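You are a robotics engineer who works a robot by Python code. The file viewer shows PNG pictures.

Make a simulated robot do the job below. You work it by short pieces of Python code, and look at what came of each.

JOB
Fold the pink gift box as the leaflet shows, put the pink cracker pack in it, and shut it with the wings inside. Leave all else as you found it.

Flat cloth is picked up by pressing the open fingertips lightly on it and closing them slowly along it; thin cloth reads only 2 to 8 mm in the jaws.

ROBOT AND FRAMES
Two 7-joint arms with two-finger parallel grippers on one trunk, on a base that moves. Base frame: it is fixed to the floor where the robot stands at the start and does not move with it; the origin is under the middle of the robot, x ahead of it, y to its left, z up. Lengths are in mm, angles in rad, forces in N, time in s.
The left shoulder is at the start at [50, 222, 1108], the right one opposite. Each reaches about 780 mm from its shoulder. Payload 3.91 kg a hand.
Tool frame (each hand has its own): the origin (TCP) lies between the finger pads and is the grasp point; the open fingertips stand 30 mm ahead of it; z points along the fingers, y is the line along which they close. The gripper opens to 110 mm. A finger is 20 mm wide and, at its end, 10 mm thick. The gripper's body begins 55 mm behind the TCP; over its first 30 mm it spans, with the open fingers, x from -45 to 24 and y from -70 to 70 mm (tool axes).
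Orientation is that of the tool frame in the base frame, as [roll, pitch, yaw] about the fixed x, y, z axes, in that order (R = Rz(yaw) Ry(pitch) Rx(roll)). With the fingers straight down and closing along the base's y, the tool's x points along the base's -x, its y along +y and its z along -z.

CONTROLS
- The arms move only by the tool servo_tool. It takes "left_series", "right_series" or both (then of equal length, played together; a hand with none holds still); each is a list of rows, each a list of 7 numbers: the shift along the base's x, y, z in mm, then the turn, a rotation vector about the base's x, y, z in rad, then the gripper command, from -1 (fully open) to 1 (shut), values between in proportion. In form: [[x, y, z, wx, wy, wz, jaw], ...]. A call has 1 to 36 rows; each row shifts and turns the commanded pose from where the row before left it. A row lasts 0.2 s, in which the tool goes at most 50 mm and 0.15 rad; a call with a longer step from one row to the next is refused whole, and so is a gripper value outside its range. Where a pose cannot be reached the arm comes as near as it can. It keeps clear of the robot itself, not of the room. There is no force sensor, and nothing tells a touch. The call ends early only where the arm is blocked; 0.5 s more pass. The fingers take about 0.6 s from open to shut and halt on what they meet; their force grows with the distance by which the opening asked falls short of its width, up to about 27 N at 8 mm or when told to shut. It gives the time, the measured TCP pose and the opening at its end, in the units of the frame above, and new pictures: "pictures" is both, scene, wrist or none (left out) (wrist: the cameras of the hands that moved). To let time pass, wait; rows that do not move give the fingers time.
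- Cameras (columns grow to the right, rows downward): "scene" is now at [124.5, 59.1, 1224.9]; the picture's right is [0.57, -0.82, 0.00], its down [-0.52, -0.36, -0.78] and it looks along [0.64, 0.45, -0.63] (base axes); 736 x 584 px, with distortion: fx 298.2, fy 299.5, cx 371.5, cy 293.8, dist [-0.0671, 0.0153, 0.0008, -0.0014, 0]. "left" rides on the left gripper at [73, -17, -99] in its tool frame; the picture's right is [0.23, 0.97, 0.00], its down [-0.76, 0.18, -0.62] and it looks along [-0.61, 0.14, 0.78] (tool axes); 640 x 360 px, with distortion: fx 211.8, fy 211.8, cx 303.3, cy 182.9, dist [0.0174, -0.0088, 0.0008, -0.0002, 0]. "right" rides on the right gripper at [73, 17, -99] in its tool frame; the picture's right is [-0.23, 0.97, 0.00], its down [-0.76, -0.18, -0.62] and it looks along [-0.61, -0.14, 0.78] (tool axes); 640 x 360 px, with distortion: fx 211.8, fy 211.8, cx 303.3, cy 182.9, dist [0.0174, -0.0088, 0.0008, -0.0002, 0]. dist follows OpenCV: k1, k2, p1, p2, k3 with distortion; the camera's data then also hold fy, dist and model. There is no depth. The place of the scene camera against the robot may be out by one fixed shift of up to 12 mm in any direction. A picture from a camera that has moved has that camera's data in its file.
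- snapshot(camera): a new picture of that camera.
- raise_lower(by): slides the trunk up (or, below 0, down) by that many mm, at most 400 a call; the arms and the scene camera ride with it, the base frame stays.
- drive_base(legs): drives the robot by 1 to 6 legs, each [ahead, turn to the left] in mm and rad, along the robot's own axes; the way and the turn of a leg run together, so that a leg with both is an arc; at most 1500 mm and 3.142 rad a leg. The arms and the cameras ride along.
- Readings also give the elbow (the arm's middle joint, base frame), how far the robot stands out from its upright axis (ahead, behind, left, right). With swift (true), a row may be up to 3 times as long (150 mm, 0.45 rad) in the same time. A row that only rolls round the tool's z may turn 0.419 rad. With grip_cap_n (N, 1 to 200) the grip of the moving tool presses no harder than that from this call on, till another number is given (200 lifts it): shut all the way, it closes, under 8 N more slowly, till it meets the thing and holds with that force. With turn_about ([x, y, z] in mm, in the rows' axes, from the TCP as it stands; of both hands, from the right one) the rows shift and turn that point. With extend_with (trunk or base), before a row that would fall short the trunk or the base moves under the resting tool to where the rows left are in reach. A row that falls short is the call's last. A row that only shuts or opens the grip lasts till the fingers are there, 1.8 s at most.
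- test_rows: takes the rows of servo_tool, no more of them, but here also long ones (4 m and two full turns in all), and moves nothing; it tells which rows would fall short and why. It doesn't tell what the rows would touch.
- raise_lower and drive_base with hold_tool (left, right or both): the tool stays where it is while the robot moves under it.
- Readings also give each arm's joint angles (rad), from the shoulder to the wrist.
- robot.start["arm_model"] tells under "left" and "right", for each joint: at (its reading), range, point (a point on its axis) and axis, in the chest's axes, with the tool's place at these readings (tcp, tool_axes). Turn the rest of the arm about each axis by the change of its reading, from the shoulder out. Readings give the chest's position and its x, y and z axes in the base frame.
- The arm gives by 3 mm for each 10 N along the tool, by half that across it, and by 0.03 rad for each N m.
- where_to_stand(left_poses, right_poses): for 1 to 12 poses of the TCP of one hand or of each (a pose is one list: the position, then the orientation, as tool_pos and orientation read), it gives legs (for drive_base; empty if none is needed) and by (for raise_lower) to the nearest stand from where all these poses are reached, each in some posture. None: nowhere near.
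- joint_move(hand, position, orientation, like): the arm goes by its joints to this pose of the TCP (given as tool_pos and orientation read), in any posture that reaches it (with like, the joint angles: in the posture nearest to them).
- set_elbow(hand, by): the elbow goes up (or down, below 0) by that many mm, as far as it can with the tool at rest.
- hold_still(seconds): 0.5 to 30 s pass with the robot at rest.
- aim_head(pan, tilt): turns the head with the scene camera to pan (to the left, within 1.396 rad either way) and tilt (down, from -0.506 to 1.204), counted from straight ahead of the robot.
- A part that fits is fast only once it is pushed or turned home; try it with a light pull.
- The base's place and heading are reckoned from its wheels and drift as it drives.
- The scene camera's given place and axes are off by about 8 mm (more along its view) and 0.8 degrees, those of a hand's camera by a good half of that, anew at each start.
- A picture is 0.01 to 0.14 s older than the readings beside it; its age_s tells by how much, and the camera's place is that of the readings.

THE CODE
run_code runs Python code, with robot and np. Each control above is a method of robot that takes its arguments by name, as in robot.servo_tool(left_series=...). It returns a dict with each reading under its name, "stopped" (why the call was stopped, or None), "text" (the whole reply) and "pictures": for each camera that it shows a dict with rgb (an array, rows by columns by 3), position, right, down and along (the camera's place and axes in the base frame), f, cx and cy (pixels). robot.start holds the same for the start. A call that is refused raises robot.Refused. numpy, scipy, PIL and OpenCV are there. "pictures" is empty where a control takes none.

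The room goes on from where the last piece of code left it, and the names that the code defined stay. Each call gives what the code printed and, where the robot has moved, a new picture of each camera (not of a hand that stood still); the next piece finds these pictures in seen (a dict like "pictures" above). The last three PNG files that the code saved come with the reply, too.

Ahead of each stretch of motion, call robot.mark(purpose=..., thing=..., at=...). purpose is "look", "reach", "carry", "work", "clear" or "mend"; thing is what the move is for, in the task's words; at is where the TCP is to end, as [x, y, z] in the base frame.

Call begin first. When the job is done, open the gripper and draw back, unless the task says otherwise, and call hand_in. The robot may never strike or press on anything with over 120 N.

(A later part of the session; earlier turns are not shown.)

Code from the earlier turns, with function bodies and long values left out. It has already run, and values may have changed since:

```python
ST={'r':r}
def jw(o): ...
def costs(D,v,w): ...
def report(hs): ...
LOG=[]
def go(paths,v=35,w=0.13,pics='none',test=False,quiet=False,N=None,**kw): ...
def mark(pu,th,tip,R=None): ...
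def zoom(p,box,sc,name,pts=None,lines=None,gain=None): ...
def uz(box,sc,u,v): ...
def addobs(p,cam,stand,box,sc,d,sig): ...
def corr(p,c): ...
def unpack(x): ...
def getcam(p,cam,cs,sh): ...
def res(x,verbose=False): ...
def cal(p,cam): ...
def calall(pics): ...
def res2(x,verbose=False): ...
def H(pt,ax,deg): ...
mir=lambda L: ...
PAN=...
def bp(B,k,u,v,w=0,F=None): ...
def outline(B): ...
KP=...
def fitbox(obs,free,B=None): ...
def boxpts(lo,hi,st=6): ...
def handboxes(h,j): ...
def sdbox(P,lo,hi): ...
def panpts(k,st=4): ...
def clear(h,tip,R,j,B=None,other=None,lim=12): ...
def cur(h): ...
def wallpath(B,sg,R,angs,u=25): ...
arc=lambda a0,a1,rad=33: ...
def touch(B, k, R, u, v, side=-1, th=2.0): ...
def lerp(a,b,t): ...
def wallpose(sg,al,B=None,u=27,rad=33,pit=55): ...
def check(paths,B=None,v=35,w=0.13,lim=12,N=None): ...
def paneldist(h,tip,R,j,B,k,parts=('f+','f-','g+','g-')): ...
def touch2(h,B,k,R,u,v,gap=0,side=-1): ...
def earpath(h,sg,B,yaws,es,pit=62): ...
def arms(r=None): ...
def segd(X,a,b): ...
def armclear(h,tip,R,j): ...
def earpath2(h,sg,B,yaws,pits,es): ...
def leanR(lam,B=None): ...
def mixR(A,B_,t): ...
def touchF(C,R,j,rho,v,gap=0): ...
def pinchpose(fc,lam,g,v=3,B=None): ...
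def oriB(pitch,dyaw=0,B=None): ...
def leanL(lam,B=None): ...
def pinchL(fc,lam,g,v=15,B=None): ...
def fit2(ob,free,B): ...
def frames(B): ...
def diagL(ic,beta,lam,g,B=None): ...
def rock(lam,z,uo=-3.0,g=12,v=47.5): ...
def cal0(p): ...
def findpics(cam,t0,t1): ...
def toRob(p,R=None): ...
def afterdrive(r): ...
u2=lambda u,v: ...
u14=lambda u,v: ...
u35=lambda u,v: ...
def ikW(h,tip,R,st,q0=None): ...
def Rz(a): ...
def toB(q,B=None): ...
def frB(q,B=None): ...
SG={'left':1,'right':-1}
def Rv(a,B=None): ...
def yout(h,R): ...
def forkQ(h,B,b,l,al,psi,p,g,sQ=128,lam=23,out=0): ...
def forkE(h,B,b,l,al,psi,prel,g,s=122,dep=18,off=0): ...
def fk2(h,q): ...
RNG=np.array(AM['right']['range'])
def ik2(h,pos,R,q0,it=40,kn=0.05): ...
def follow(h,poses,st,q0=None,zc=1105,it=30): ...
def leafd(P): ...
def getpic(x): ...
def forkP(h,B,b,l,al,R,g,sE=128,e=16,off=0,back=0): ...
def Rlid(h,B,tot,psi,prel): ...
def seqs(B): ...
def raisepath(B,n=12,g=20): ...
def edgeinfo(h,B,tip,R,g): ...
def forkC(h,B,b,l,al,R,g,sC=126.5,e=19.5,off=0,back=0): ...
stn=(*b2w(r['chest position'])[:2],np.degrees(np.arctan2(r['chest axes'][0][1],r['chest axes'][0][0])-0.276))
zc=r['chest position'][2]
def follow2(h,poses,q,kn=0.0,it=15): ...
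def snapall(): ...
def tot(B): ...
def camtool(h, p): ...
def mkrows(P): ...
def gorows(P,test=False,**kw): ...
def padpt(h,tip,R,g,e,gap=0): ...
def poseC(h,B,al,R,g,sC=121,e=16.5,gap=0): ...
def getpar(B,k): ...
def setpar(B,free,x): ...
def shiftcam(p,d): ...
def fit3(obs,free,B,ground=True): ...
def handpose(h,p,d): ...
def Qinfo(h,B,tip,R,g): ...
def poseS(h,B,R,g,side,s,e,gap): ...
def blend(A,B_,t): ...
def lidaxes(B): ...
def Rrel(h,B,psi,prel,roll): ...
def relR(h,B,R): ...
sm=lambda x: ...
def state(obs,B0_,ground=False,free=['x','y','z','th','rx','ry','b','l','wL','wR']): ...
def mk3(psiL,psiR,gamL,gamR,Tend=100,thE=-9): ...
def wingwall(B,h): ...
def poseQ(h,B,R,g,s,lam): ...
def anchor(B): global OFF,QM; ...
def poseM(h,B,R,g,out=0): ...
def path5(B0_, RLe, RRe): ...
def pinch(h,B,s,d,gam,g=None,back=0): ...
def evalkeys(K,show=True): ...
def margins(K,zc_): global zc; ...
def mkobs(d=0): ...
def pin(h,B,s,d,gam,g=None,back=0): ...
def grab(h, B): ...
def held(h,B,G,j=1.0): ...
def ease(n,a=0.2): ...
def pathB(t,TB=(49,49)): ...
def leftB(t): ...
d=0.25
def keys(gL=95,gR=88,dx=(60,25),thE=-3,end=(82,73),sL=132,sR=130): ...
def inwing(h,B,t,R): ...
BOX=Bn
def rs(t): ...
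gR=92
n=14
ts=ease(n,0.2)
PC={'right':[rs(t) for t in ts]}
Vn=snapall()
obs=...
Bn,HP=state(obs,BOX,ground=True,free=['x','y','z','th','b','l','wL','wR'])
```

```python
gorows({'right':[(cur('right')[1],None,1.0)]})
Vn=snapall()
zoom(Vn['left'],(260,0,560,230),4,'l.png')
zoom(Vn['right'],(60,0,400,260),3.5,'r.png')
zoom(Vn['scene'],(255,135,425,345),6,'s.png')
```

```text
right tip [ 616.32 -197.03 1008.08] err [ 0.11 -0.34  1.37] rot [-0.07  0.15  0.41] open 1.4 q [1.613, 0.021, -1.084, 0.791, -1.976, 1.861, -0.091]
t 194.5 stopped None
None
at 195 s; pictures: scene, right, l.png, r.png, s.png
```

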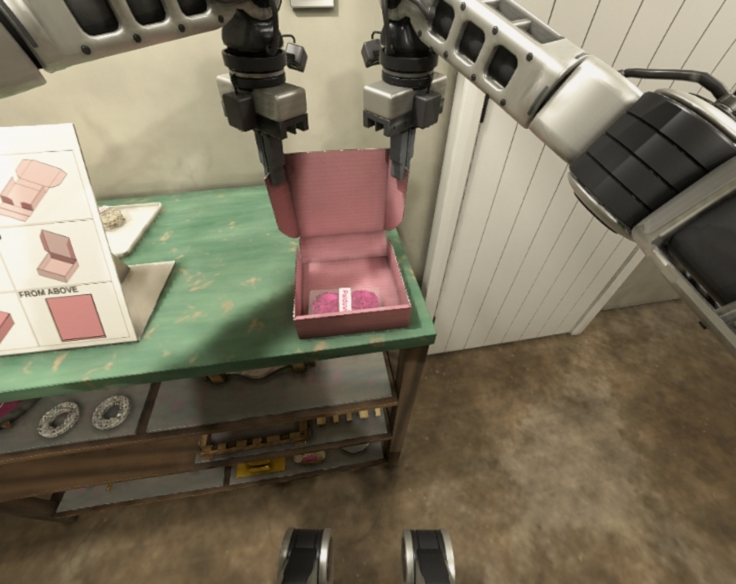

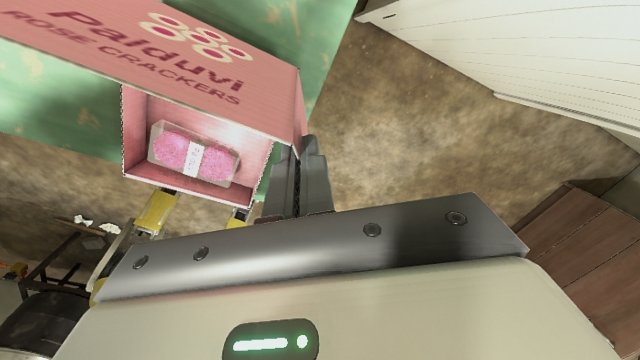

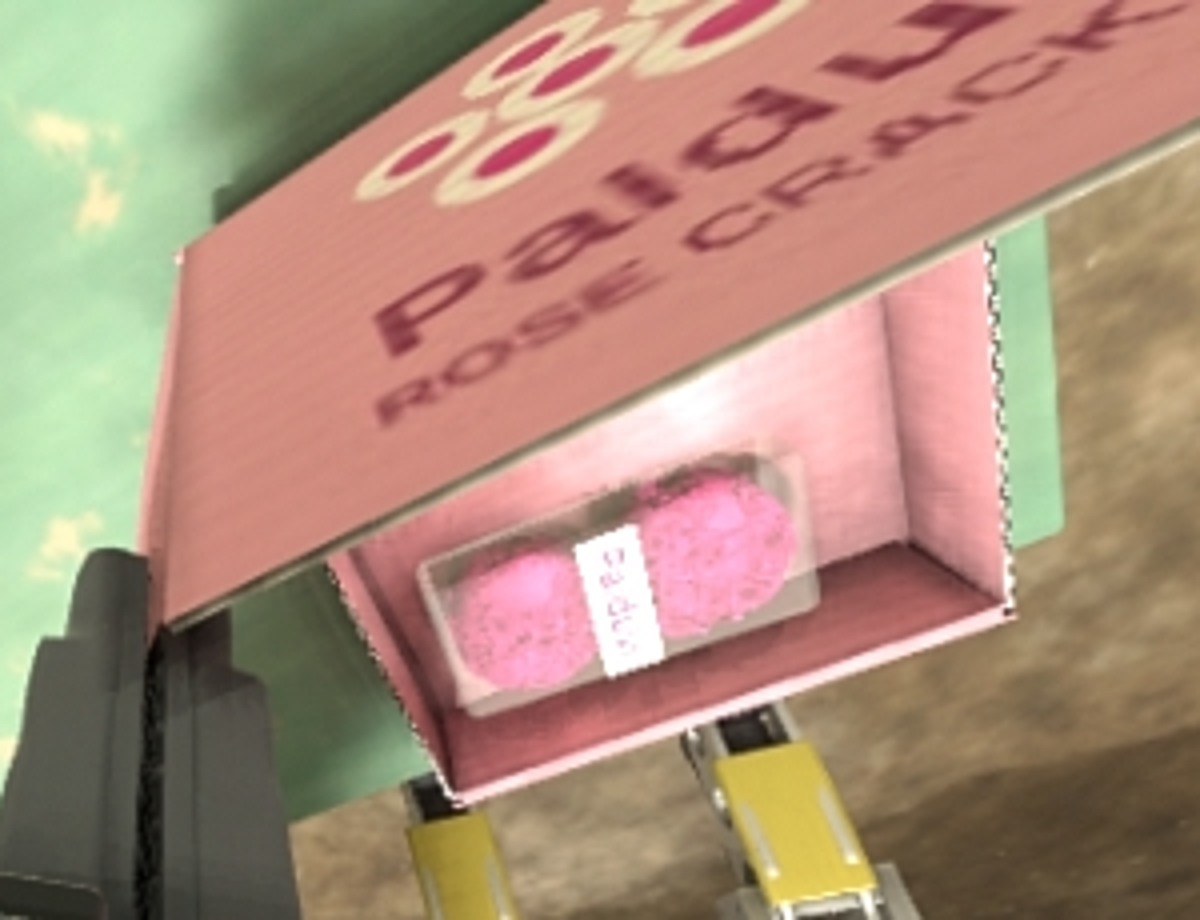

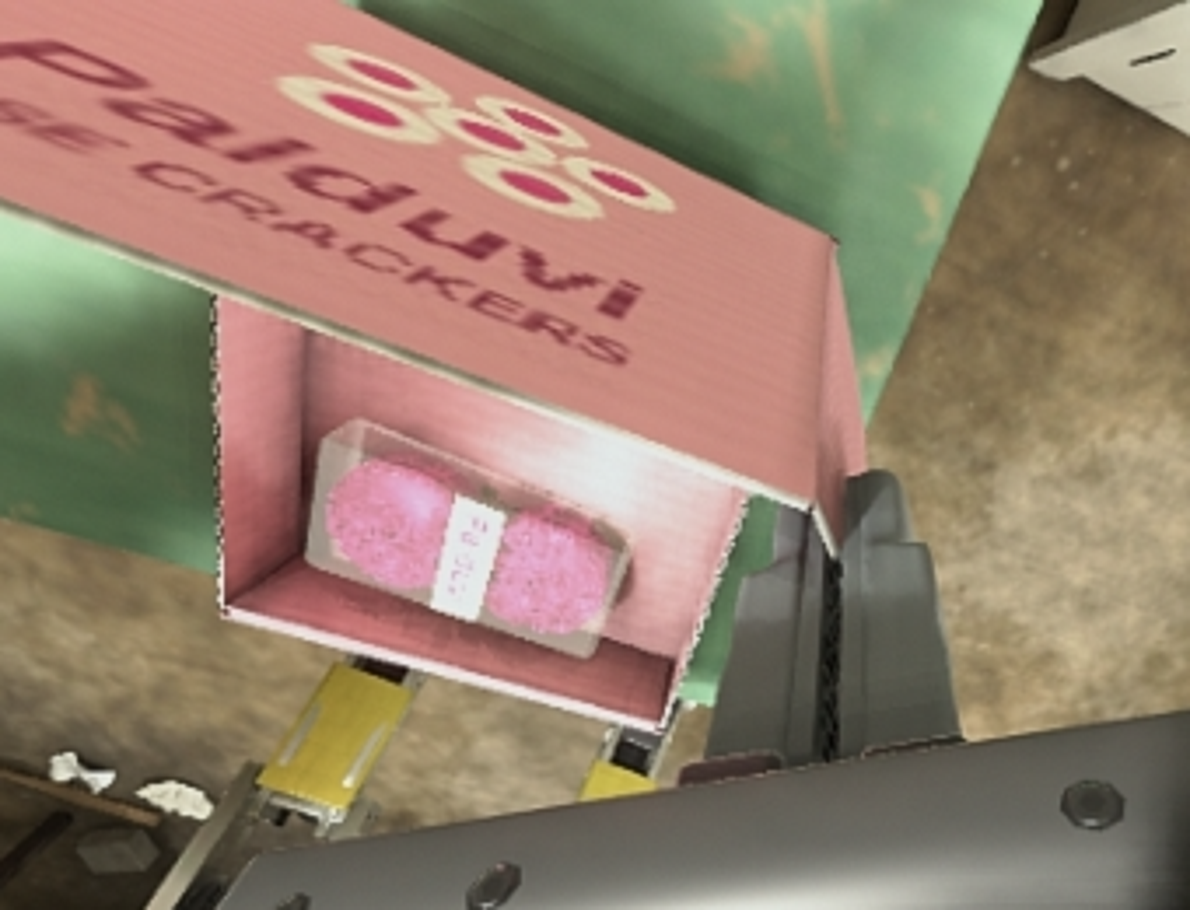

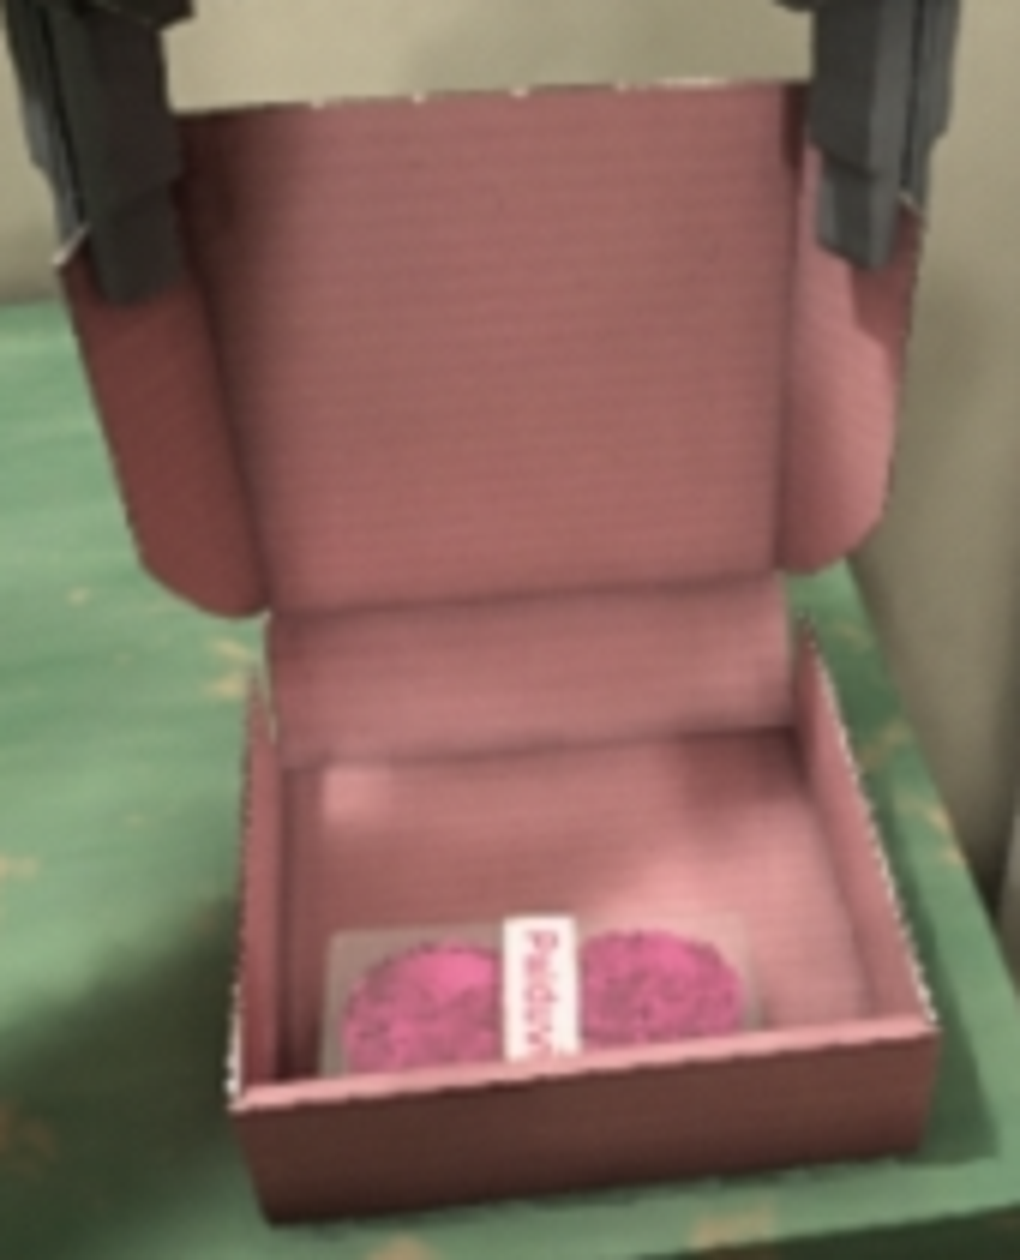

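```python
from scipy.interpolate import PchipInterpolator as PCH
BOX=Bn; OFF={h:cur(h)[1]-HP[h][0] for h in HP}; print(OFF)
G={h:grab(h,BOX) for h in SG}
B00=dict(BOX)
def mkD(DX=(60,25),thE=-3,lidE=156):
    T=[0,1,2,3,4]
    Y=np.array([[B00['b']+B00['l'],B00['b']-B00['l'],B00['wL'],B00['wR'],0,0,0],
                [107,3,93,93,0.45,0.3,0.5],[122,5,93,93,0.92,0.7,0.5],[135,7,93,93,1.0,1,0.5],[lidE,9,92.5,92.5,0.97,1,0.5]])
    f=PCH(T,Y)
    def D(t):
        lid,dif,wL,wR,k,dz,sq=f(t)
        return dict(B00,b=(lid+dif)/2,l=(lid-dif)/2,wL=wL,wR=wR,o=B00['o']+np.r_[np.array(DX)*k,dz],th=B00['th']+(thE-B00['th'])*k),sq
    return D
D=mkD()
def hands(B,sq):
    out={}
    for h in SG:
        t,R,j=held(h,B,G[h]); out[h]=(t-SG[h]*sq*lidaxes(B)[:,1],R,j)
    return out
tD=np.r_[ease(10,0.2),1+3*ease(14,0.2)]
PD={h:[hands(*D(t))[h] for t in tD] for h in SG}
for i,t in enumerate(tD):
    B=D(t)[0]; a,b_=PD['left'][i],PD['right'][i]
    c=clear('right',b_[0]-OFF['right'],b_[1],0.97,B,('left',a[0]-OFF['left'],a[1],0.97),14); c2=clear('left',a[0]-OFF['left'],a[1],0.97,B,None,14)
    print('%.2f lid %.0f b %.0f a %.0f'%(t,tot(B),B['b'],B['wL']),np.round(a[0]),np.round(b_[0]),{k:v for k,v in c.items() if k.split(':')[1] not in('wR','l') and v<30},{k:v for k,v in c2.items() if k.split(':')[1] not in('wL','l')},wingwall(B,'left'))
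gorows(PD,test=True)
for h in PD:
    f=follow2(h,PD[h],np.array(ST['r'][h+'_joint angles']),0.0,it=10)
    print(h,np.round(f[9][0],2),np.round(f[-1][0],2),[round(x[1]) for x in f],min(x[0][3] for x in f),min(leafd(x[2]) for x in f))
```

```text
{'left': array([-0.57, -1.22,  0.5 ]), 'right': array([-1.28, -0.14, -0.77])}
0.03 lid 98 b 50 a 47 [ 622.   -6. 1007.] [ 616. -196. 1007.] {} {} (np.float64(17.1), None)
0.12 lid 99 b 50 a 54 [ 621.   -7. 1007.] [ 616. -193. 1006.] {} {} (np.float64(15.1), None)
0.25 lid 100 b 51 a 63 [ 620.   -9. 1007.] [ 615. -190. 1006.] {'body:hand': 29.0} {} (np.float64(13.0), None)
0.38 lid 101 b 51 a 71 [ 619.  -11. 1006.] [ 615. -186. 1005.] {'body:hand': 25.1} {} (np.float64(11.3), None)
0.50 lid 102 b 52 a 78 [ 619.  -12. 1005.] [ 614. -183. 1005.] {'body:hand': 23.6} {} (np.float64(10.0), None)
0.62 lid 103 b 53 a 84 [ 619.  -13. 1004.] [ 614. -180. 1004.] {'body:hand': 23.6} {} (np.float64(9.1), None)
0.75 lid 104 b 53 a 89 [ 619.  -14. 1004.] [ 614. -177. 1003.] {'body:hand': 24.2} {} (np.float64(8.3), None)
0.88 lid 106 b 54 a 92 [ 619.  -14. 1003.] [ 614. -175. 1002.] {'body:hand': 19.1, 'body2:hand': 27.3} {} (np.float64(7.6), None)
0.97 lid 107 b 55 a 93 [ 619.  -13. 1002.] [ 614. -174. 1002.] {'body:hand': 17.3, 'body2:hand': 25.6} {} (np.float64(7.1), None)
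1.00 lid 107 b 55 a 93 [ 619.  -13. 1002.] [ 614. -173. 1001.] {'body:hand': 17.2, 'body2:hand': 25.5} {} (np.float64(6.9), None)
1.05 lid 108 b 55 a 93 [ 619.  -13. 1001.] [ 614. -173. 1001.] {'body:hand': 17.2, 'body2:hand': 25.5} {} (np.float64(6.7), None)
1.19 lid 109 b 56 a 93 [ 620.  -11. 1000.] [ 613. -171.  999.] {'body:hand': 17.2, 'body2:hand': 25.5} {} (np.float64(5.8), None)
1.43 lid 113 b 58 a 93 [620.  -8. 997.] [ 612. -168.  996.] {'body:hand': 17.2, 'body2:hand': 25.5} {} (np.float64(4.2), None)
1.70 lid 117 b 61 a 93 [618.  -5. 992.] [ 610. -165.  992.] {'body:hand': 17.2, 'body2:hand': 25.5} {} (np.float64(2.4), None)
1.96 lid 122 b 63 a 93 [615.  -2. 987.] [ 606. -162.  987.] {'body:hand': 17.2, 'body2:hand': 25.5} {} (np.float64(1.1), None)
2.23 lid 125 b 65 a 93 [610.  -1. 983.] [ 600. -161.  982.] {'body:hand': 17.2, 'body2:hand': 25.5} {} (np.float64(-0.1), np.float64(3.1))
2.50 lid 128 b 67 a 93 [605.  -0. 978.] [ 595. -160.  977.] {'body:hand': 17.2, 'body2:hand': 25.5} {} (np.float64(-0.7), np.float64(3.0))
2.77 lid 132 b 69 a 93 [599.   0. 973.] [ 590. -160.  972.] {'body:hand': 17.2, 'body2:hand': 25.5} {} (np.float64(-1.5), np.float64(3.0))
3.04 lid 136 b 71 a 93 [592.   1. 966.] [ 583. -159.  965.] {'body:hand': 17.2, 'body2:hand': 25.5} {} (np.float64(-2.4), np.float64(2.9))
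3.30 lid 140 b 74 a 93 [584.   1. 957.] [ 575. -159.  957.] {'body:hand': 17.3, 'body2:hand': 25.6} {} (np.float64(-4.1), np.float64(2.9))
3.57 lid 146 b 77 a 93 [575.   2. 947.] [ 566. -158.  946.] {'body:hand': 17.6, 'body2:hand': 25.8} {} (np.float64(-7.1), np.float64(2.7))
3.81 lid 151 b 80 a 93 [568.   2. 936.] [ 558. -158.  935.] {'body:hand': 17.9, 'body2:hand': 26.1} {} (np.float64(-10.2), np.float64(2.6))
3.95 lid 155 b 82 a 93 [563.   2. 928.] [ 554. -158.  927.] {'body:hand': 18.1, 'body2:hand': 26.3} {} (np.float64(-13.8), np.float64(2.5))
4.00 lid 156 b 82 a 92 [562.   2. 926.] [ 552. -158.  925.] {'body:hand': 18.1, 'body2:hand': 26.4} {} (np.float64(-15.1), np.float64(2.5))
left max step 16.6 mm 0.149 rad
right max step 16.7 mm 0.128 rad
every row is in reach
left [ 1.91  0.45 -1.74  1.32 -1.44  1.51  1.05] [ 1.78  0.63 -2.08  2.25 -2.73  1.48  2.04] [0, 0, 0, 0, 0, 0, 0, 0, 0, 0, 0, 0, 0, 0, 0, 0, 0, 0, 0, 0, 0, 0, 0, 0] 1.088997908162298 208
right [ 1.51  0.08 -1.03  1.08 -2.09  1.82  0.77] [ 1.42  0.43 -1.72  2.06 -2.86  1.49  1.71] [0, 0, 0, 0, 0, 0, 0, 0, 0, 0, 0, 0, 0, 0, 0, 0, 0, 0, 0, 0, 0, 9, 25, 20] 0.8002276366025982 404
at 195 s; pictures: scene
```

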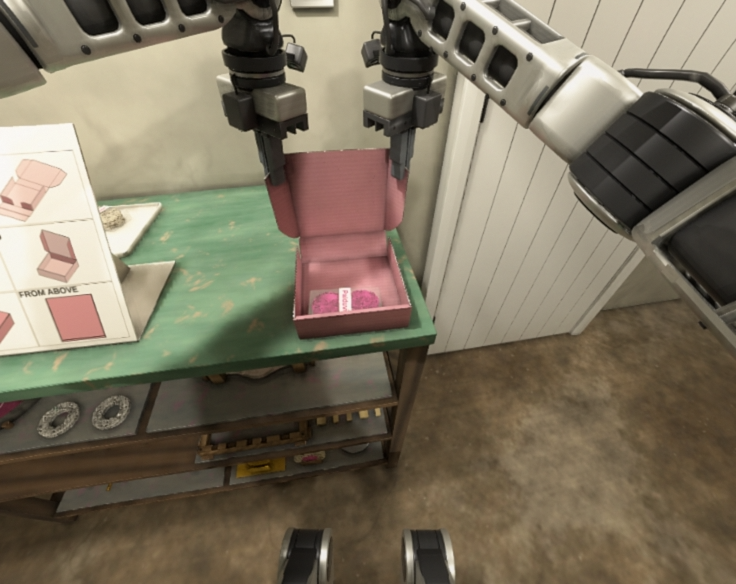

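```python
t1=ease(12,0.2)
P1={h:[hands(*D(t))[h] for t in t1] for h in SG}
gorows(P1,test=True)
mark('work','wings of the pink gift box: fold in',*P1['right'][-1][:2])
gorows(P1)
B1=D(1)[0]
Vn=snapall()
zoom(Vn['left'],(260,0,640,260),3.2,'l.png',lines=outline(B1))
zoom(Vn['right'],(0,0,380,260),3.2,'r.png',lines=outline(B1))
zoom(Vn['scene'],(255,125,425,335),6,'s.png',lines=outline(B1))
```

```text
left max step 1.5 mm 0.126 rad
right max step 3.0 mm 0.107 rad
every row is in reach
left tip [ 619.34  -13.89 1002.72] err [ 0.05 -0.73  0.87] rot [ 0.11  0.18 -0.27] open 1.1 q [1.92, 0.442, -1.756, 1.312, -1.426, 1.501, 1.042]
right tip [ 614.81 -170.96 1002.33] err [1.15 2.18 1.  ] rot [-0.02 -0.07  0.34] open 1.4 q [1.518, 0.079, -1.04, 1.073, -2.075, 1.806, 0.77]
t 197.4 stopped None
None
at 197 s; pictures: scene, right, left, l.png, r.png, s.png
```

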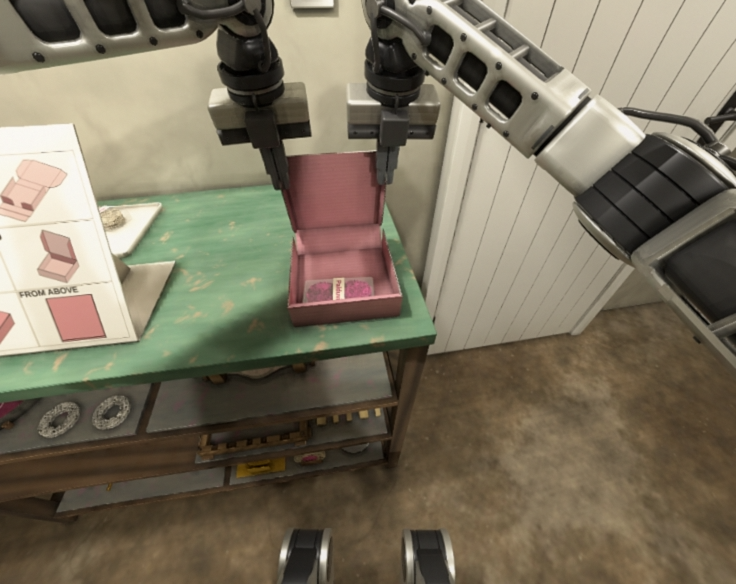

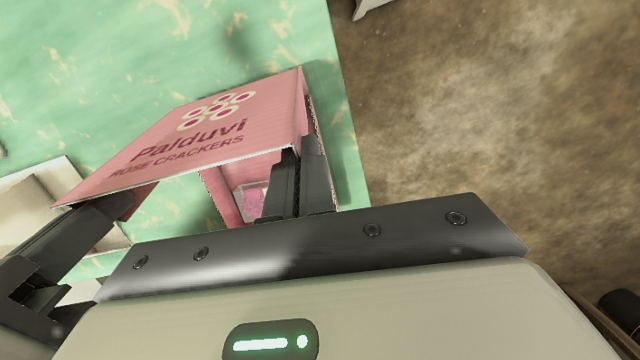

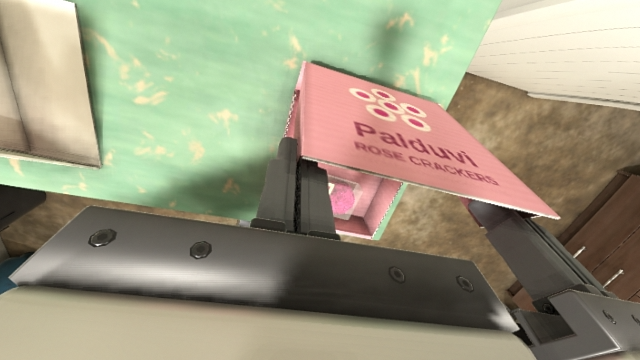

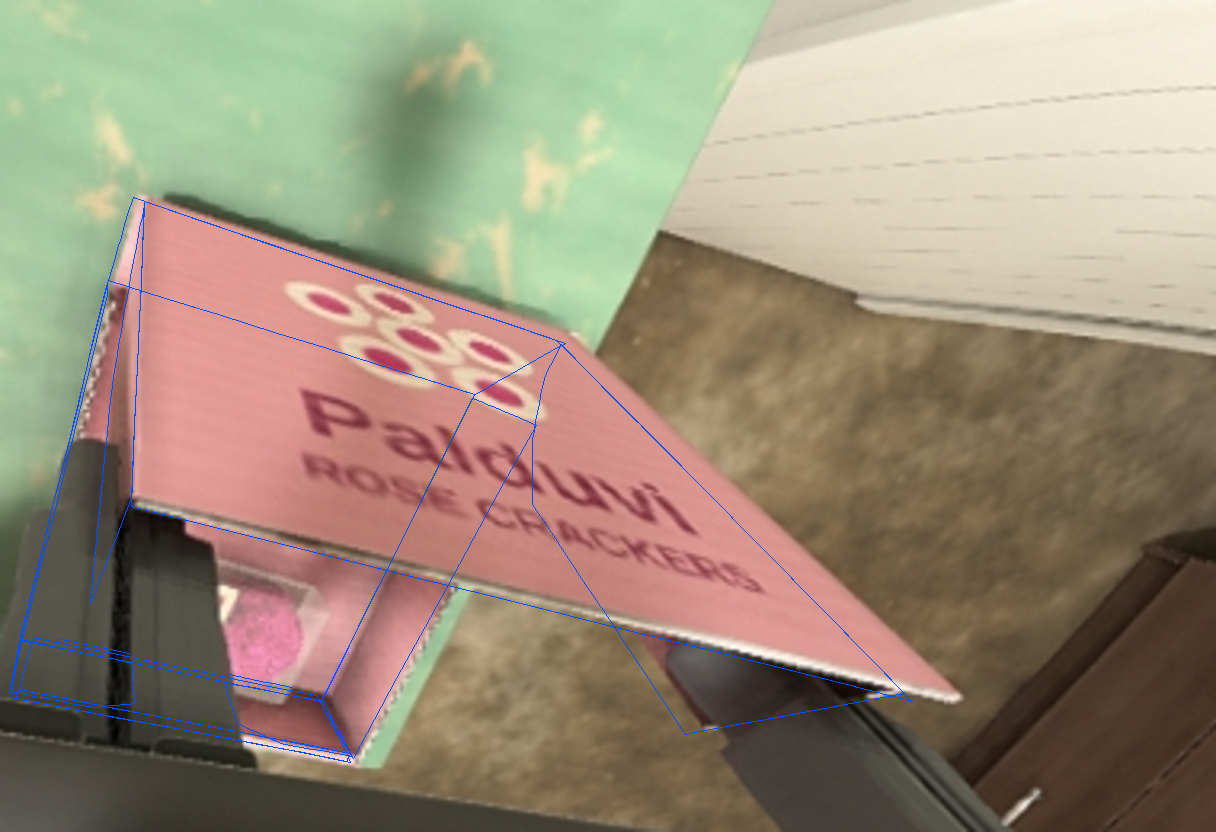

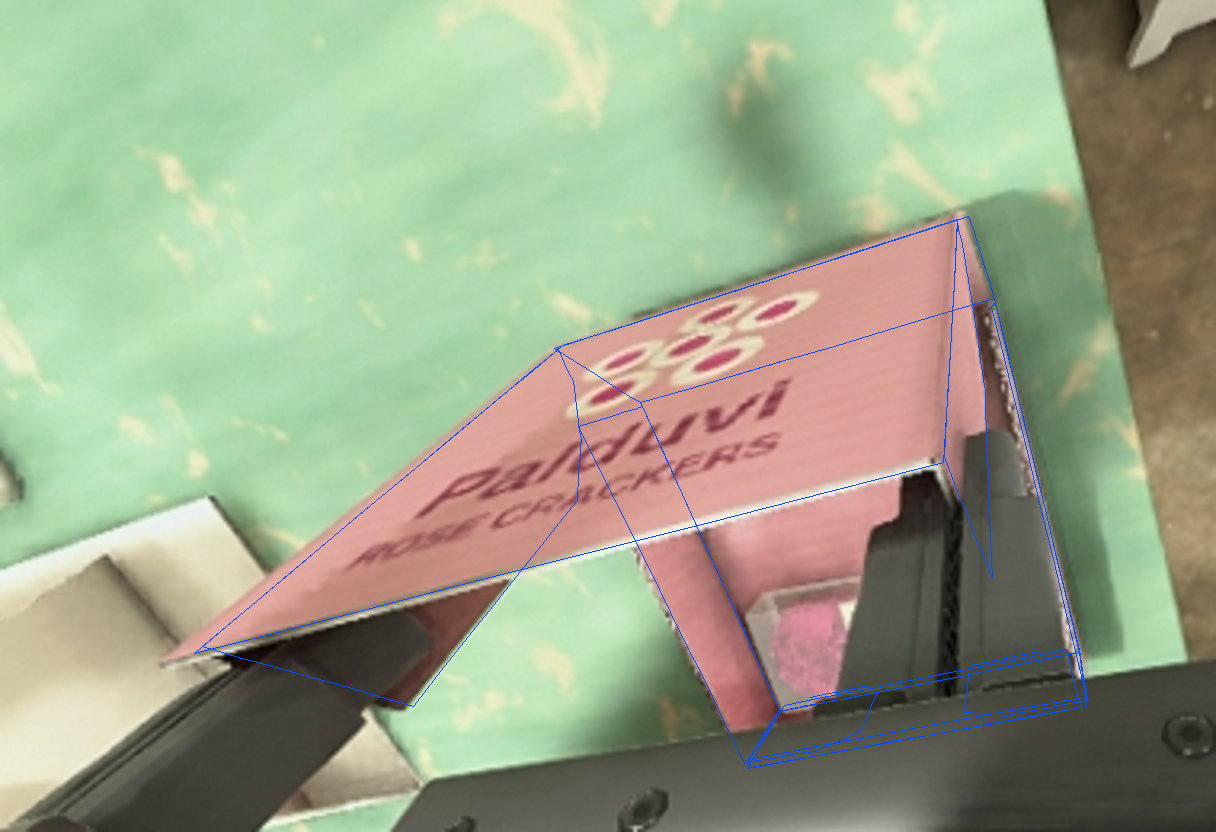

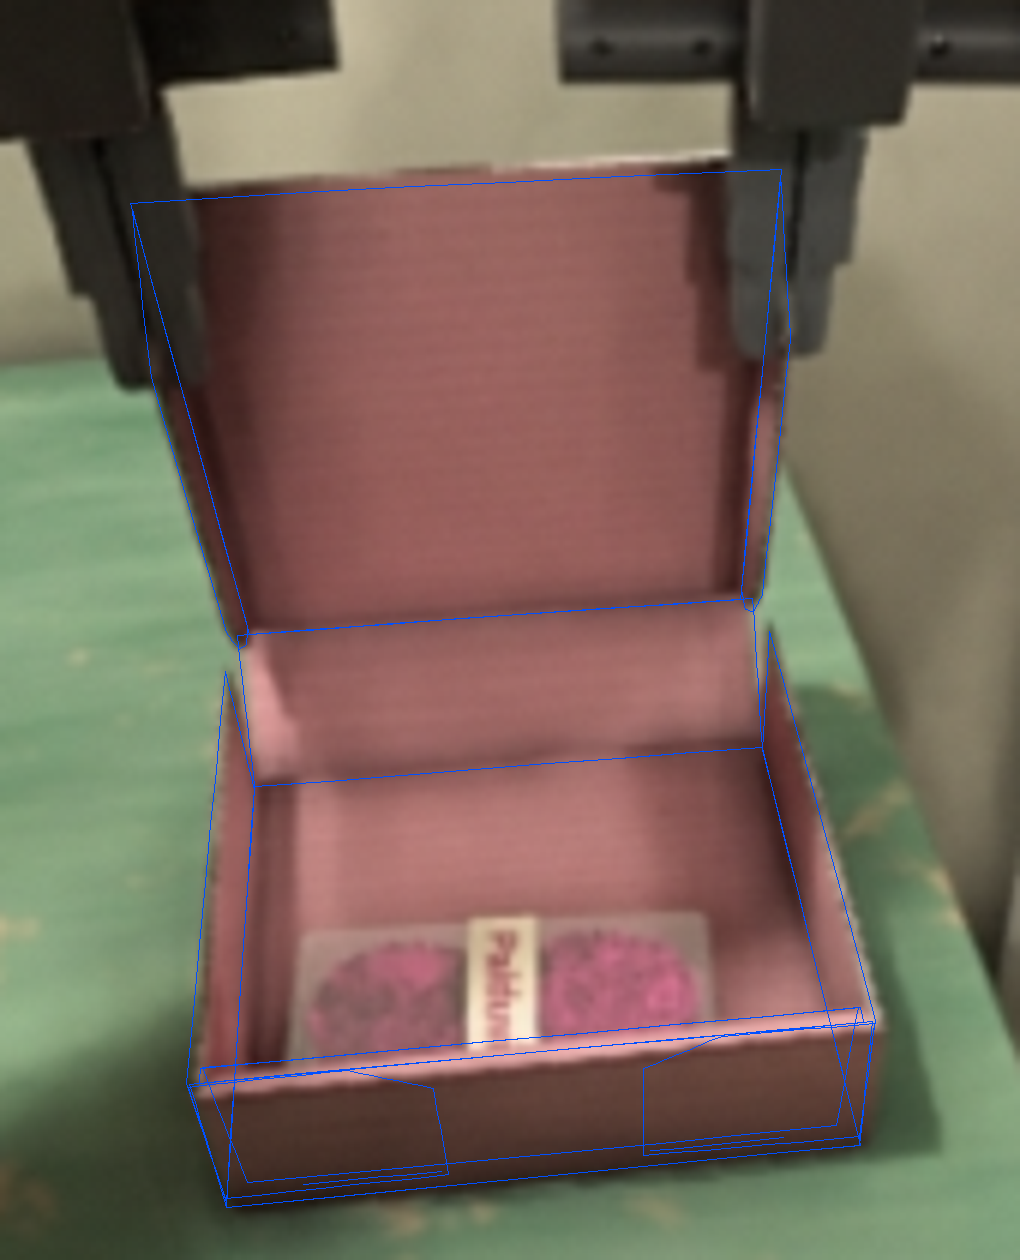

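```python
obs=[('right',Vn['right'],(0-d,0-d),3.2,{'wL':(405,707),'lBL':(162,663),'lBR':(940,470),'bTR':(964,211),'bTL':(553,348),'sRB':(990,303)}),
 ('left',Vn['left'],(260-d,0-d),3.2,{'lBL':(132,510),'bTL':(137,196),'lBR':(962,699),'bTR':(577,335),'wR':(706,727),'fTR':(359,766),'sLB':(116,287)}),
 ('scene',Vn['scene'],(255-d,125-d),6,{'bTL':(240,637),'bTR':(755,597),'sRB':(772,622),'sLB':(224,668),'fTL':(194,1098),'fTR':(884,1029),'cL':(232,1212),'cR':(868,1146)})]
for uu,vv in ((388,80.2),(390,81),(391.5,81),(393,81)):
    KP['lBL']=('l',uu,vv); KP['lBR']=('l',uu,-vv); print('lid end',uu)
    Bn,HP=state(obs,B1,ground=True,free=['x','y','z','th','ry','b','l','wL','wR'])
    for h in HP: print(h,inwing(h,Bn,*HP[h]))
```

```text
lid end 388
right lBR [-0.8 -1.8]
right bTL [-2.2  0.4]
left lBL [ 2.  -1.1]
left wR [-0.7  1.9]
left fTR [-0.2 -2.2]
left sLB [-2.1  1.2]
{'x': '476.3±1.1', 'y': '-89.4±1.0', 'z': '842.5±0.5', 'th': '-1.4±0.1', 'ry': '-1.2±0.3', 'b': '55.4±1.0', 'l': '50.1±1.0', 'wL': '98.6±1.8', 'wR': '98.7±1.8'} rms 0.99
{'left': [-2.3, -0.5, -1.0], 'right': [0.2, 0.2, -1.2], 'scene': [1.0, 0.1, 0.2]}
left [-2.3 -0.5 -0.2] {-10: [70.2, -58.2, 3.3], 0: [-44.8, -172.7, 2.9], 10: [-159.7, -287.2, 2.5]} {'s': 126.3, 'lam': 15.5, 'w': -1.9} [ 174.9   85.  -177.6]
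right [ 1.1  2.5 -0.1] {-10: [-82.5, -209.2, 2.1], 0: [-420.1, -546.6, 1.6], 10: [-757.6, -884.0, 1.1]} {'s': 126.0, 'lam': 14.4, 'w': -1.0} [173.9  88.3 177.2]
{'cL': [478.0, -4.0, 842.0], 'cR': [474.0, -174.0, 842.0], 'bBL': [650.0, -9.0, 846.0], 'bBR': [646.0, -178.0, 846.0]} lid 106.7
left {'s': np.float64(127.2), 'd': np.float64(25.5), 'w': np.float64(-2.4), 'tilt': [0.2, 6.0]}
right {'s': np.float64(126.3), 'd': np.float64(24.4), 'w': np.float64(-1.2), 'tilt': [-0.1, 5.3]}
lid end 390
left lBR [-0.4  1.7]
left fTR [-0.3 -2.3]
left sLB [-1.7  1.6]
{'x': '475.6±1.1', 'y': '-89.4±1.0', 'z': '842.4±0.5', 'th': '-1.4±0.1', 'ry': '-1.0±0.3', 'b': '54.3±1.0', 'l': '51.4±1.0', 'wL': '95.1±1.7', 'wR': '95.2±1.7'} rms 0.85
{'left': [-2.3, 0.2, -0.3], 'right': [-0.0, -0.4, -0.5], 'scene': [1.0, 0.1, 0.0]}
left [-2.4  0.   0.5] {-10: [66.6, -64.1, 1.3], 0: [-47.7, -177.8, 0.8], 10: [-161.9, -291.6, 0.4]} {'s': 128.6, 'lam': 15.1, 'w': -1.4} [ 174.9   85.  -177.6]
right [1.  1.9 0.6] {-10: [-91.0, -220.1, 0.1], 0: [-421.1, -550.0, -0.4], 10: [-751.1, -879.9, -0.9]} {'s': 128.4, 'lam': 14.0, 'w': -0.6} [173.7  88.3 177.1]
{'cL': [478.0, -4.0, 842.0], 'cR': [474.0, -174.0, 842.0], 'bBL': [649.0, -9.0, 845.0], 'bBR': [645.0, -178.0, 845.0]} lid 106.7
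left {'s': np.float64(129.5), 'd': np.float64(25.1), 'w': np.float64(-1.3), 'tilt': [0.2, 2.3]}
right {'s': np.float64(128.7), 'd': np.float64(24.1), 'w': np.float64(-0.2), 'tilt': [-0.1, 1.8]}
lid end 391.5
left lBR [-0.2  2.2]
left fTR [-0.5 -2.3]
left sLB [-1.7  1.7]
{'x': '475.2±1.1', 'y': '-89.4±1.0', 'z': '842.3±0.5', 'th': '-1.4±0.1', 'ry': '-0.8±0.3', 'b': '53.7±1.0', 'l': '52.1±1.0', 'wL': '93.1±1.7', 'wR': '93.3±1.6'} rms 0.86
{'left': [-2.4, 0.1, 0.1], 'right': [-0.1, -0.4, -0.1], 'scene': [1.1, 0.1, -0.1]}
left [-2.4  0.1  0.9] {-10: [66.3, -65.7, -0.1], 0: [-49.2, -180.7, -0.5], 10: [-164.7, -295.8, -0.8]} {'s': 130.0, 'lam': 15.1, 'w': -0.9} [ 175.3   85.  -178. ]
right [0.9 1.9 0.9] {-10: [-97.4, -227.8, -1.2], 0: [-437.2, -567.4, -1.5], 10: [-777.0, -907.0, -1.8]} {'s': 129.7, 'lam': 14.0, 'w': -0.2} [174.6  88.3 178. ]
{'cL': [477.0, -4.0, 842.0], 'cR': [473.0, -174.0, 842.0], 'bBL': [649.0, -9.0, 845.0], 'bBR': [645.0, -178.0, 845.0]} lid 106.7
left {'s': np.float64(130.8), 'd': np.float64(25.1), 'w': np.float64(-0.4), 'tilt': [0.2, 0.3]}
right {'s': np.float64(130.0), 'd': np.float64(24.0), 'w': np.float64(0.6), 'tilt': [-0.1, -0.2]}
lid end 393
right lBL [0.2 1.7]
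left lBR [-0.1  2.6]
left fTR [-0.6 -2.3]
left sLB [-1.7  1.9]
{'x': '474.8±1.1', 'y': '-89.4±1.0', 'z': '842.3±0.5', 'th': '-1.4±0.1', 'ry': '-0.6±0.3', 'b': '53.1±1.0', 'l': '52.9±1.0', 'wL': '91.2±1.7', 'wR': '91.5±1.6'} rms 0.92
{'left': [-2.5, 0.1, 0.5], 'right': [-0.1, -0.4, 0.2], 'scene': [1.2, 0.1, -0.2]}
left [-2.4  0.1  1.3] {-10: [66.5, -66.8, -1.4], 0: [-50.4, -183.3, -1.6], 10: [-167.4, -299.8, -1.9]} {'s': 131.3, 'lam': 15.0, 'w': -0.5} [ 175.7   85.1 -178.5]
right [0.9 1.9 1.3] {-10: [-103.4, -235.1, -2.3], 0: [-454.4, -586.0, -2.5], 10: [-805.4, -936.8, -2.6]} {'s': 131.0, 'lam': 13.9, 'w': 0.3} [175.7  88.4 179.1]
{'cL': [477.0, -4.0, 842.0], 'cR': [473.0, -174.0, 842.0], 'bBL': [648.0, -9.0, 844.0], 'bBR': [644.0, -178.0, 844.0]} lid 106.6
left {'s': np.float64(132.2), 'd': np.float64(25.0), 'w': np.float64(0.4), 'tilt': [0.1, -1.5]}
right {'s': np.float64(131.3), 'd': np.float64(23.9), 'w': np.float64(1.3), 'tilt': [-0.0, -2.0]}
at 197 s; pictures: none, as the robot has not moved
```

```python
KP['lBL']=('l',391.5,81); KP['lBR']=('l',391.5,-81)
Bn,HP=state(obs,B1,ground=True,free=['x','y','z','th','ry','b','l','wL','wR'])
print(PAN['l'],PAN['wL'])
D1=D(1)[0]
def mkD2(DX=(60,25),thE=-3,lidE=156):
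    T=[1,2,3,4]
    o1=(D1['o']-B00['o'])[:2]; DX=np.array(DX,float)
    def row(lid,dif,a,k,dz): return [lid,dif,a,*(o1+(DX-o1)*k),dz,D1['th']+(thE-D1['th'])*k]
    f=PCH(T,np.array([row(107,3,93,0,0.3),row(122,5,93,0.8,0.7),row(135,7,93,1,1),row(lidE,9,92.5,0.95,1)]))
    def Df(t):
        lid,dif,a,dx,dy,dz,th=f(t)
        return dict(B00,b=(lid+dif)/2,l=(lid-dif)/2,wL=a,wR=a,o=B00['o']+np.r_[dx,dy,dz],th=th),0.5
    return Df
RN=RNG.copy(); RNG[4]=[-3.5,3.5]
for DX,thE in (((60,25),-3),((60,25),0),((60,25),3),((60,25),-6),((75,25),-3),((75,25),0),((60,10),-3),((60,40),-3),((90,25),-2)):
    Df=mkD2(DX,thE); s=''
    for h in SG:
        P=[hands(*Df(t))[h] for t in np.linspace(1,4,12)]; P.append((P[-1][0]-45*P[-1][1][:,2],P[-1][1]))
        f=follow2(h,P,np.array(ST['r'][h+'_joint angles']),0.0,it=10)
        s+=' | %s j4min %.2f end j4 %.2f j5 %.2f j6max %.2f out j4 %.2f j5 %.2f'%(h[0],min(x[0][3] for x in f),f[-2][0][3],f[-2][0][4],max(x[0][5] for x in f),f[-1][0][3],f[-1][0][4])
    print(DX,thE,s)
RNG[:]=RN
```

```text
left lBR [-0.2  2.2]
left fTR [-0.5 -2.3]
left sLB [-1.7  1.7]
{'x': '475.2±1.1', 'y': '-89.4±1.0', 'z': '842.3±0.5', 'th': '-1.4±0.1', 'ry': '-0.8±0.3', 'b': '53.7±1.0', 'l': '52.1±1.0', 'wL': '93.1±1.7', 'wR': '93.3±1.6'} rms 0.86
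{'left': [-2.4, 0.1, 0.1], 'right': [-0.1, -0.4, -0.1], 'scene': [1.1, 0.1, -0.1]}
left [-2.4  0.1  0.9] {-10: [66.3, -65.7, -0.1], 0: [-49.2, -180.7, -0.5], 10: [-164.7, -295.8, -0.8]} {'s': 130.0, 'lam': 15.1, 'w': -0.9} [ 175.3   85.  -178. ]
right [0.9 1.9 0.9] {-10: [-97.4, -227.8, -1.2], 0: [-437.2, -567.4, -1.5], 10: [-777.0, -907.0, -1.8]} {'s': 129.7, 'lam': 14.0, 'w': -0.2} [174.6  88.3 178. ]
{'cL': [477.0, -4.0, 842.0], 'cR': [473.0, -174.0, 842.0], 'bBL': [649.0, -9.0, 845.0], 'bBR': [645.0, -178.0, 845.0]} lid 106.7
[(222, 80.5), (388, 80.5), (388, -80.5), (222, -80.5)] [(226, 80.5), (231, 92), (249, 108), (273, 121.2), (370, 121.2), (386, 80.5)]
(60, 25) -3  | l j4min 1.32 end j4 2.25 j5 -2.73 j6max 1.60 out j4 2.40 j5 -2.66 | r j4min 1.08 end j4 2.06 j5 -3.06 j6max 1.81 out j4 2.22 j5 -3.04
(60, 25) 0  | l j4min 1.32 end j4 2.25 j5 -2.69 j6max 1.66 out j4 2.39 j5 -2.61 | r j4min 1.08 end j4 2.06 j5 -3.05 j6max 1.81 out j4 2.22 j5 -3.04
(60, 25) 3  | l j4min 1.32 end j4 2.25 j5 -2.64 j6max 1.70 out j4 2.38 j5 -2.56 | r j4min 1.08 end j4 2.05 j5 -3.04 j6max 1.81 out j4 2.22 j5 -3.03
(60, 25) -6  | l j4min 1.32 end j4 2.25 j5 -2.76 j6max 1.54 out j4 2.40 j5 -2.70 | r j4min 1.08 end j4 2.06 j5 -3.06 j6max 1.81 out j4 2.21 j5 -3.04
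(75, 25) -3  | l j4min 1.32 end j4 2.20 j5 -2.73 j6max 1.56 out j4 2.35 j5 -2.67 | r j4min 1.08 end j4 2.01 j5 -3.05 j6max 1.81 out j4 2.17 j5 -3.03
(75, 25) 0  | l j4min 1.32 end j4 2.20 j5 -2.69 j6max 1.61 out j4 2.35 j5 -2.62 | r j4min 1.08 end j4 2.00 j5 -3.04 j6max 1.81 out j4 2.17 j5 -3.03
(60, 10) -3  | l j4min 1.32 end j4 2.22 j5 -2.69 j6max 1.61 out j4 2.36 j5 -2.63 | r j4min 1.08 end j4 2.08 j5 -3.06 j6max 1.81 out j4 2.24 j5 -3.05
(60, 40) -3  | l j4min 1.32 end j4 2.28 j5 -2.76 j6max 1.59 out j4 2.43 j5 -2.69 | r j4min 1.08 end j4 2.03 j5 -3.05 j6max 1.81 out j4 2.19 j5 -3.04
(90, 25) -2  | l j4min 1.32 end j4 2.15 j5 -2.71 j6max 1.53 out j4 2.31 j5 -2.66 | r j4min 1.08 end j4 1.95 j5 -3.04 j6max 1.81 out j4 2.12 j5 -3.02
at 197 s; pictures: none, as the robot has not moved
```

```python
Df=mkD2((66,22),-2)
def swivel(h,q,tip,R,dz):
    Z=Rz(stn[2]); O=np.array([stn[0],stn[1],zc]); pos=Z.T@(tip-30*R[:,2]-O); Rr=Z.T@R
    q,e,P=ik2(h,pos,Rr,q,10,0); z0=P[3][2]
    for i in range(200):
        p,Rc_,P,A=fk2(h,q)
        if P[3][2]-z0>=dz: break
        J=np.vstack([np.cross(A,p-P).T/200,A.T]); nv=np.linalg.svd(J)[2][-1]
        if fk2(h,q+0.01*nv)[2][3][2]<P[3][2]: nv=-nv
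        q,e,P=ik2(h,pos,Rr,q+0.03*nv,4,0)
    return q,P[3][2]-z0
RNG[4]=[-3.5,3.5]
h='right'
P=[hands(*Df(t))[h] for t in np.linspace(1,4,14)]; P.append((P[-1][0]-45*P[-1][1][:,2],P[-1][1]))
for dz in (0,30,50,70,90,110):
    q,got=swivel(h,np.array(ST['r'][h+'_joint angles']),*cur(h)[1:3],dz)
    f=follow2(h,P,q,0.0,it=10)
    print(dz,round(got),np.round(q,2),np.round(f[-2][0],2),np.round(f[-2][2][3]),np.round(f[-1][0],2))
RNG[:]=RN
print(ST['r']['right_elbow'] if 'right_elbow' in ST['r'] else [k for k in ST['r'] if 'elbow' in k])
```

```text
0 0 [ 1.52  0.08 -1.04  1.08 -2.07  1.81  0.78] [ 1.11  0.44 -1.4   2.04 -3.05  1.49  1.41] [ 286. -430.  984.] [ 1.12  0.46 -1.39  2.2  -3.04  1.64  1.42]
30 32 [ 1.64  0.14 -1.28  1.08 -1.84  1.68  0.83] [ 1.35  0.45 -1.64  2.04 -2.94  1.46  1.63] [ 304. -436. 1042.] [ 1.37  0.47 -1.62  2.2  -2.92  1.6   1.65]
50 51 [ 1.71  0.15 -1.42  1.08 -1.72  1.61  0.84] [ 1.48  0.44 -1.77  2.04 -2.89  1.43  1.75] [ 312. -433. 1075.] [ 1.51  0.46 -1.75  2.2  -2.86  1.57  1.77]
70 72 [ 1.8   0.16 -1.57  1.08 -1.58  1.52  0.85] [ 1.63  0.4  -1.93  2.04 -2.82  1.39  1.9 ] [ 319. -424. 1115.] [ 1.67  0.42 -1.9   2.2  -2.79  1.52  1.92]
90 90 [ 1.87  0.15 -1.7   1.08 -1.45  1.45  0.85] [ 1.77  0.34 -2.07  2.04 -2.77  1.34  2.03] [ 323. -409. 1151.] [ 1.81  0.36 -2.04  2.2  -2.73  1.46  2.06]
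110 111 [ 1.95  0.14 -1.86  1.08 -1.31  1.37  0.83] [ 1.91  0.25 -2.22  2.04 -2.71  1.27  2.2 ] [ 323. -384. 1192.] [ 1.97  0.27 -2.18  2.2  -2.67  1.38  2.22]
[451.6, 55.5, 1103.2]
at 197 s; pictures: none, as the robot has not moved
```

```python
mark('work','lid of the pink gift box: lower it with the wings inside',*hands(*Df(4))['right'][:2])
r=robot.set_elbow(hand='right',by=85); ST['r']=r; LOG.append(r); report(['right','left']); print(r['right_elbow'],r['chest position'])
t2=1+(2.9-1)*ease(10,0.25); t3=2.9+(4-2.9)*ease(9,0.25)
PD={h:[hands(*Df(t))[h] for t in np.r_[t2,t3]] for h in SG}
gorows(PD,test=True)
for h in PD:
    f=follow2(h,PD[h],np.array(ST['r'][h+'_joint angles']),0.0,it=10)
    print(h,np.round(f[-1][0],2),max(x[1] for x in f),min(leafd(x[2]) for x in f))
Vn=snapall()
zoom(Vn['left'],(260,0,640,260),3.2,'l.png',lines=outline(Bn))
zoom(Vn['right'],(0,0,380,260),3.2,'r.png',lines=outline(Bn))
```

```text
right tip [ 614.41 -170.8  1002.3 ] err [0.86 2.26 1.  ] rot [0.11 0.15 0.43] open 1.4 q [1.822, 0.154, -1.618, 1.073, -1.529, 1.494, 0.841]
left tip [ 619.68  -13.82 1004.13] err [ 0.36 -0.72  2.27] rot [ 0.22  0.12 -0.25] open 1.1 q [1.925, 0.442, -1.761, 1.311, -1.421, 1.499, 1.042]
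t 198.6 stopped None
[444.6, 32.2, 1178.2] [79.9, 242.0, 1106.1]
left max step 11.5 mm 0.067 rad
right max step 11.6 mm 0.067 rad
every row is in reach
left [ 1.81  0.6  -2.1   2.23 -2.71  1.48  2.07] 5.62955485155716e-13 210
right [ 1.68  0.38 -1.97  2.04 -2.81  1.37  1.94] 8.615220379629796e-13 405
None
at 199 s; pictures: scene, l.png, r.png
```

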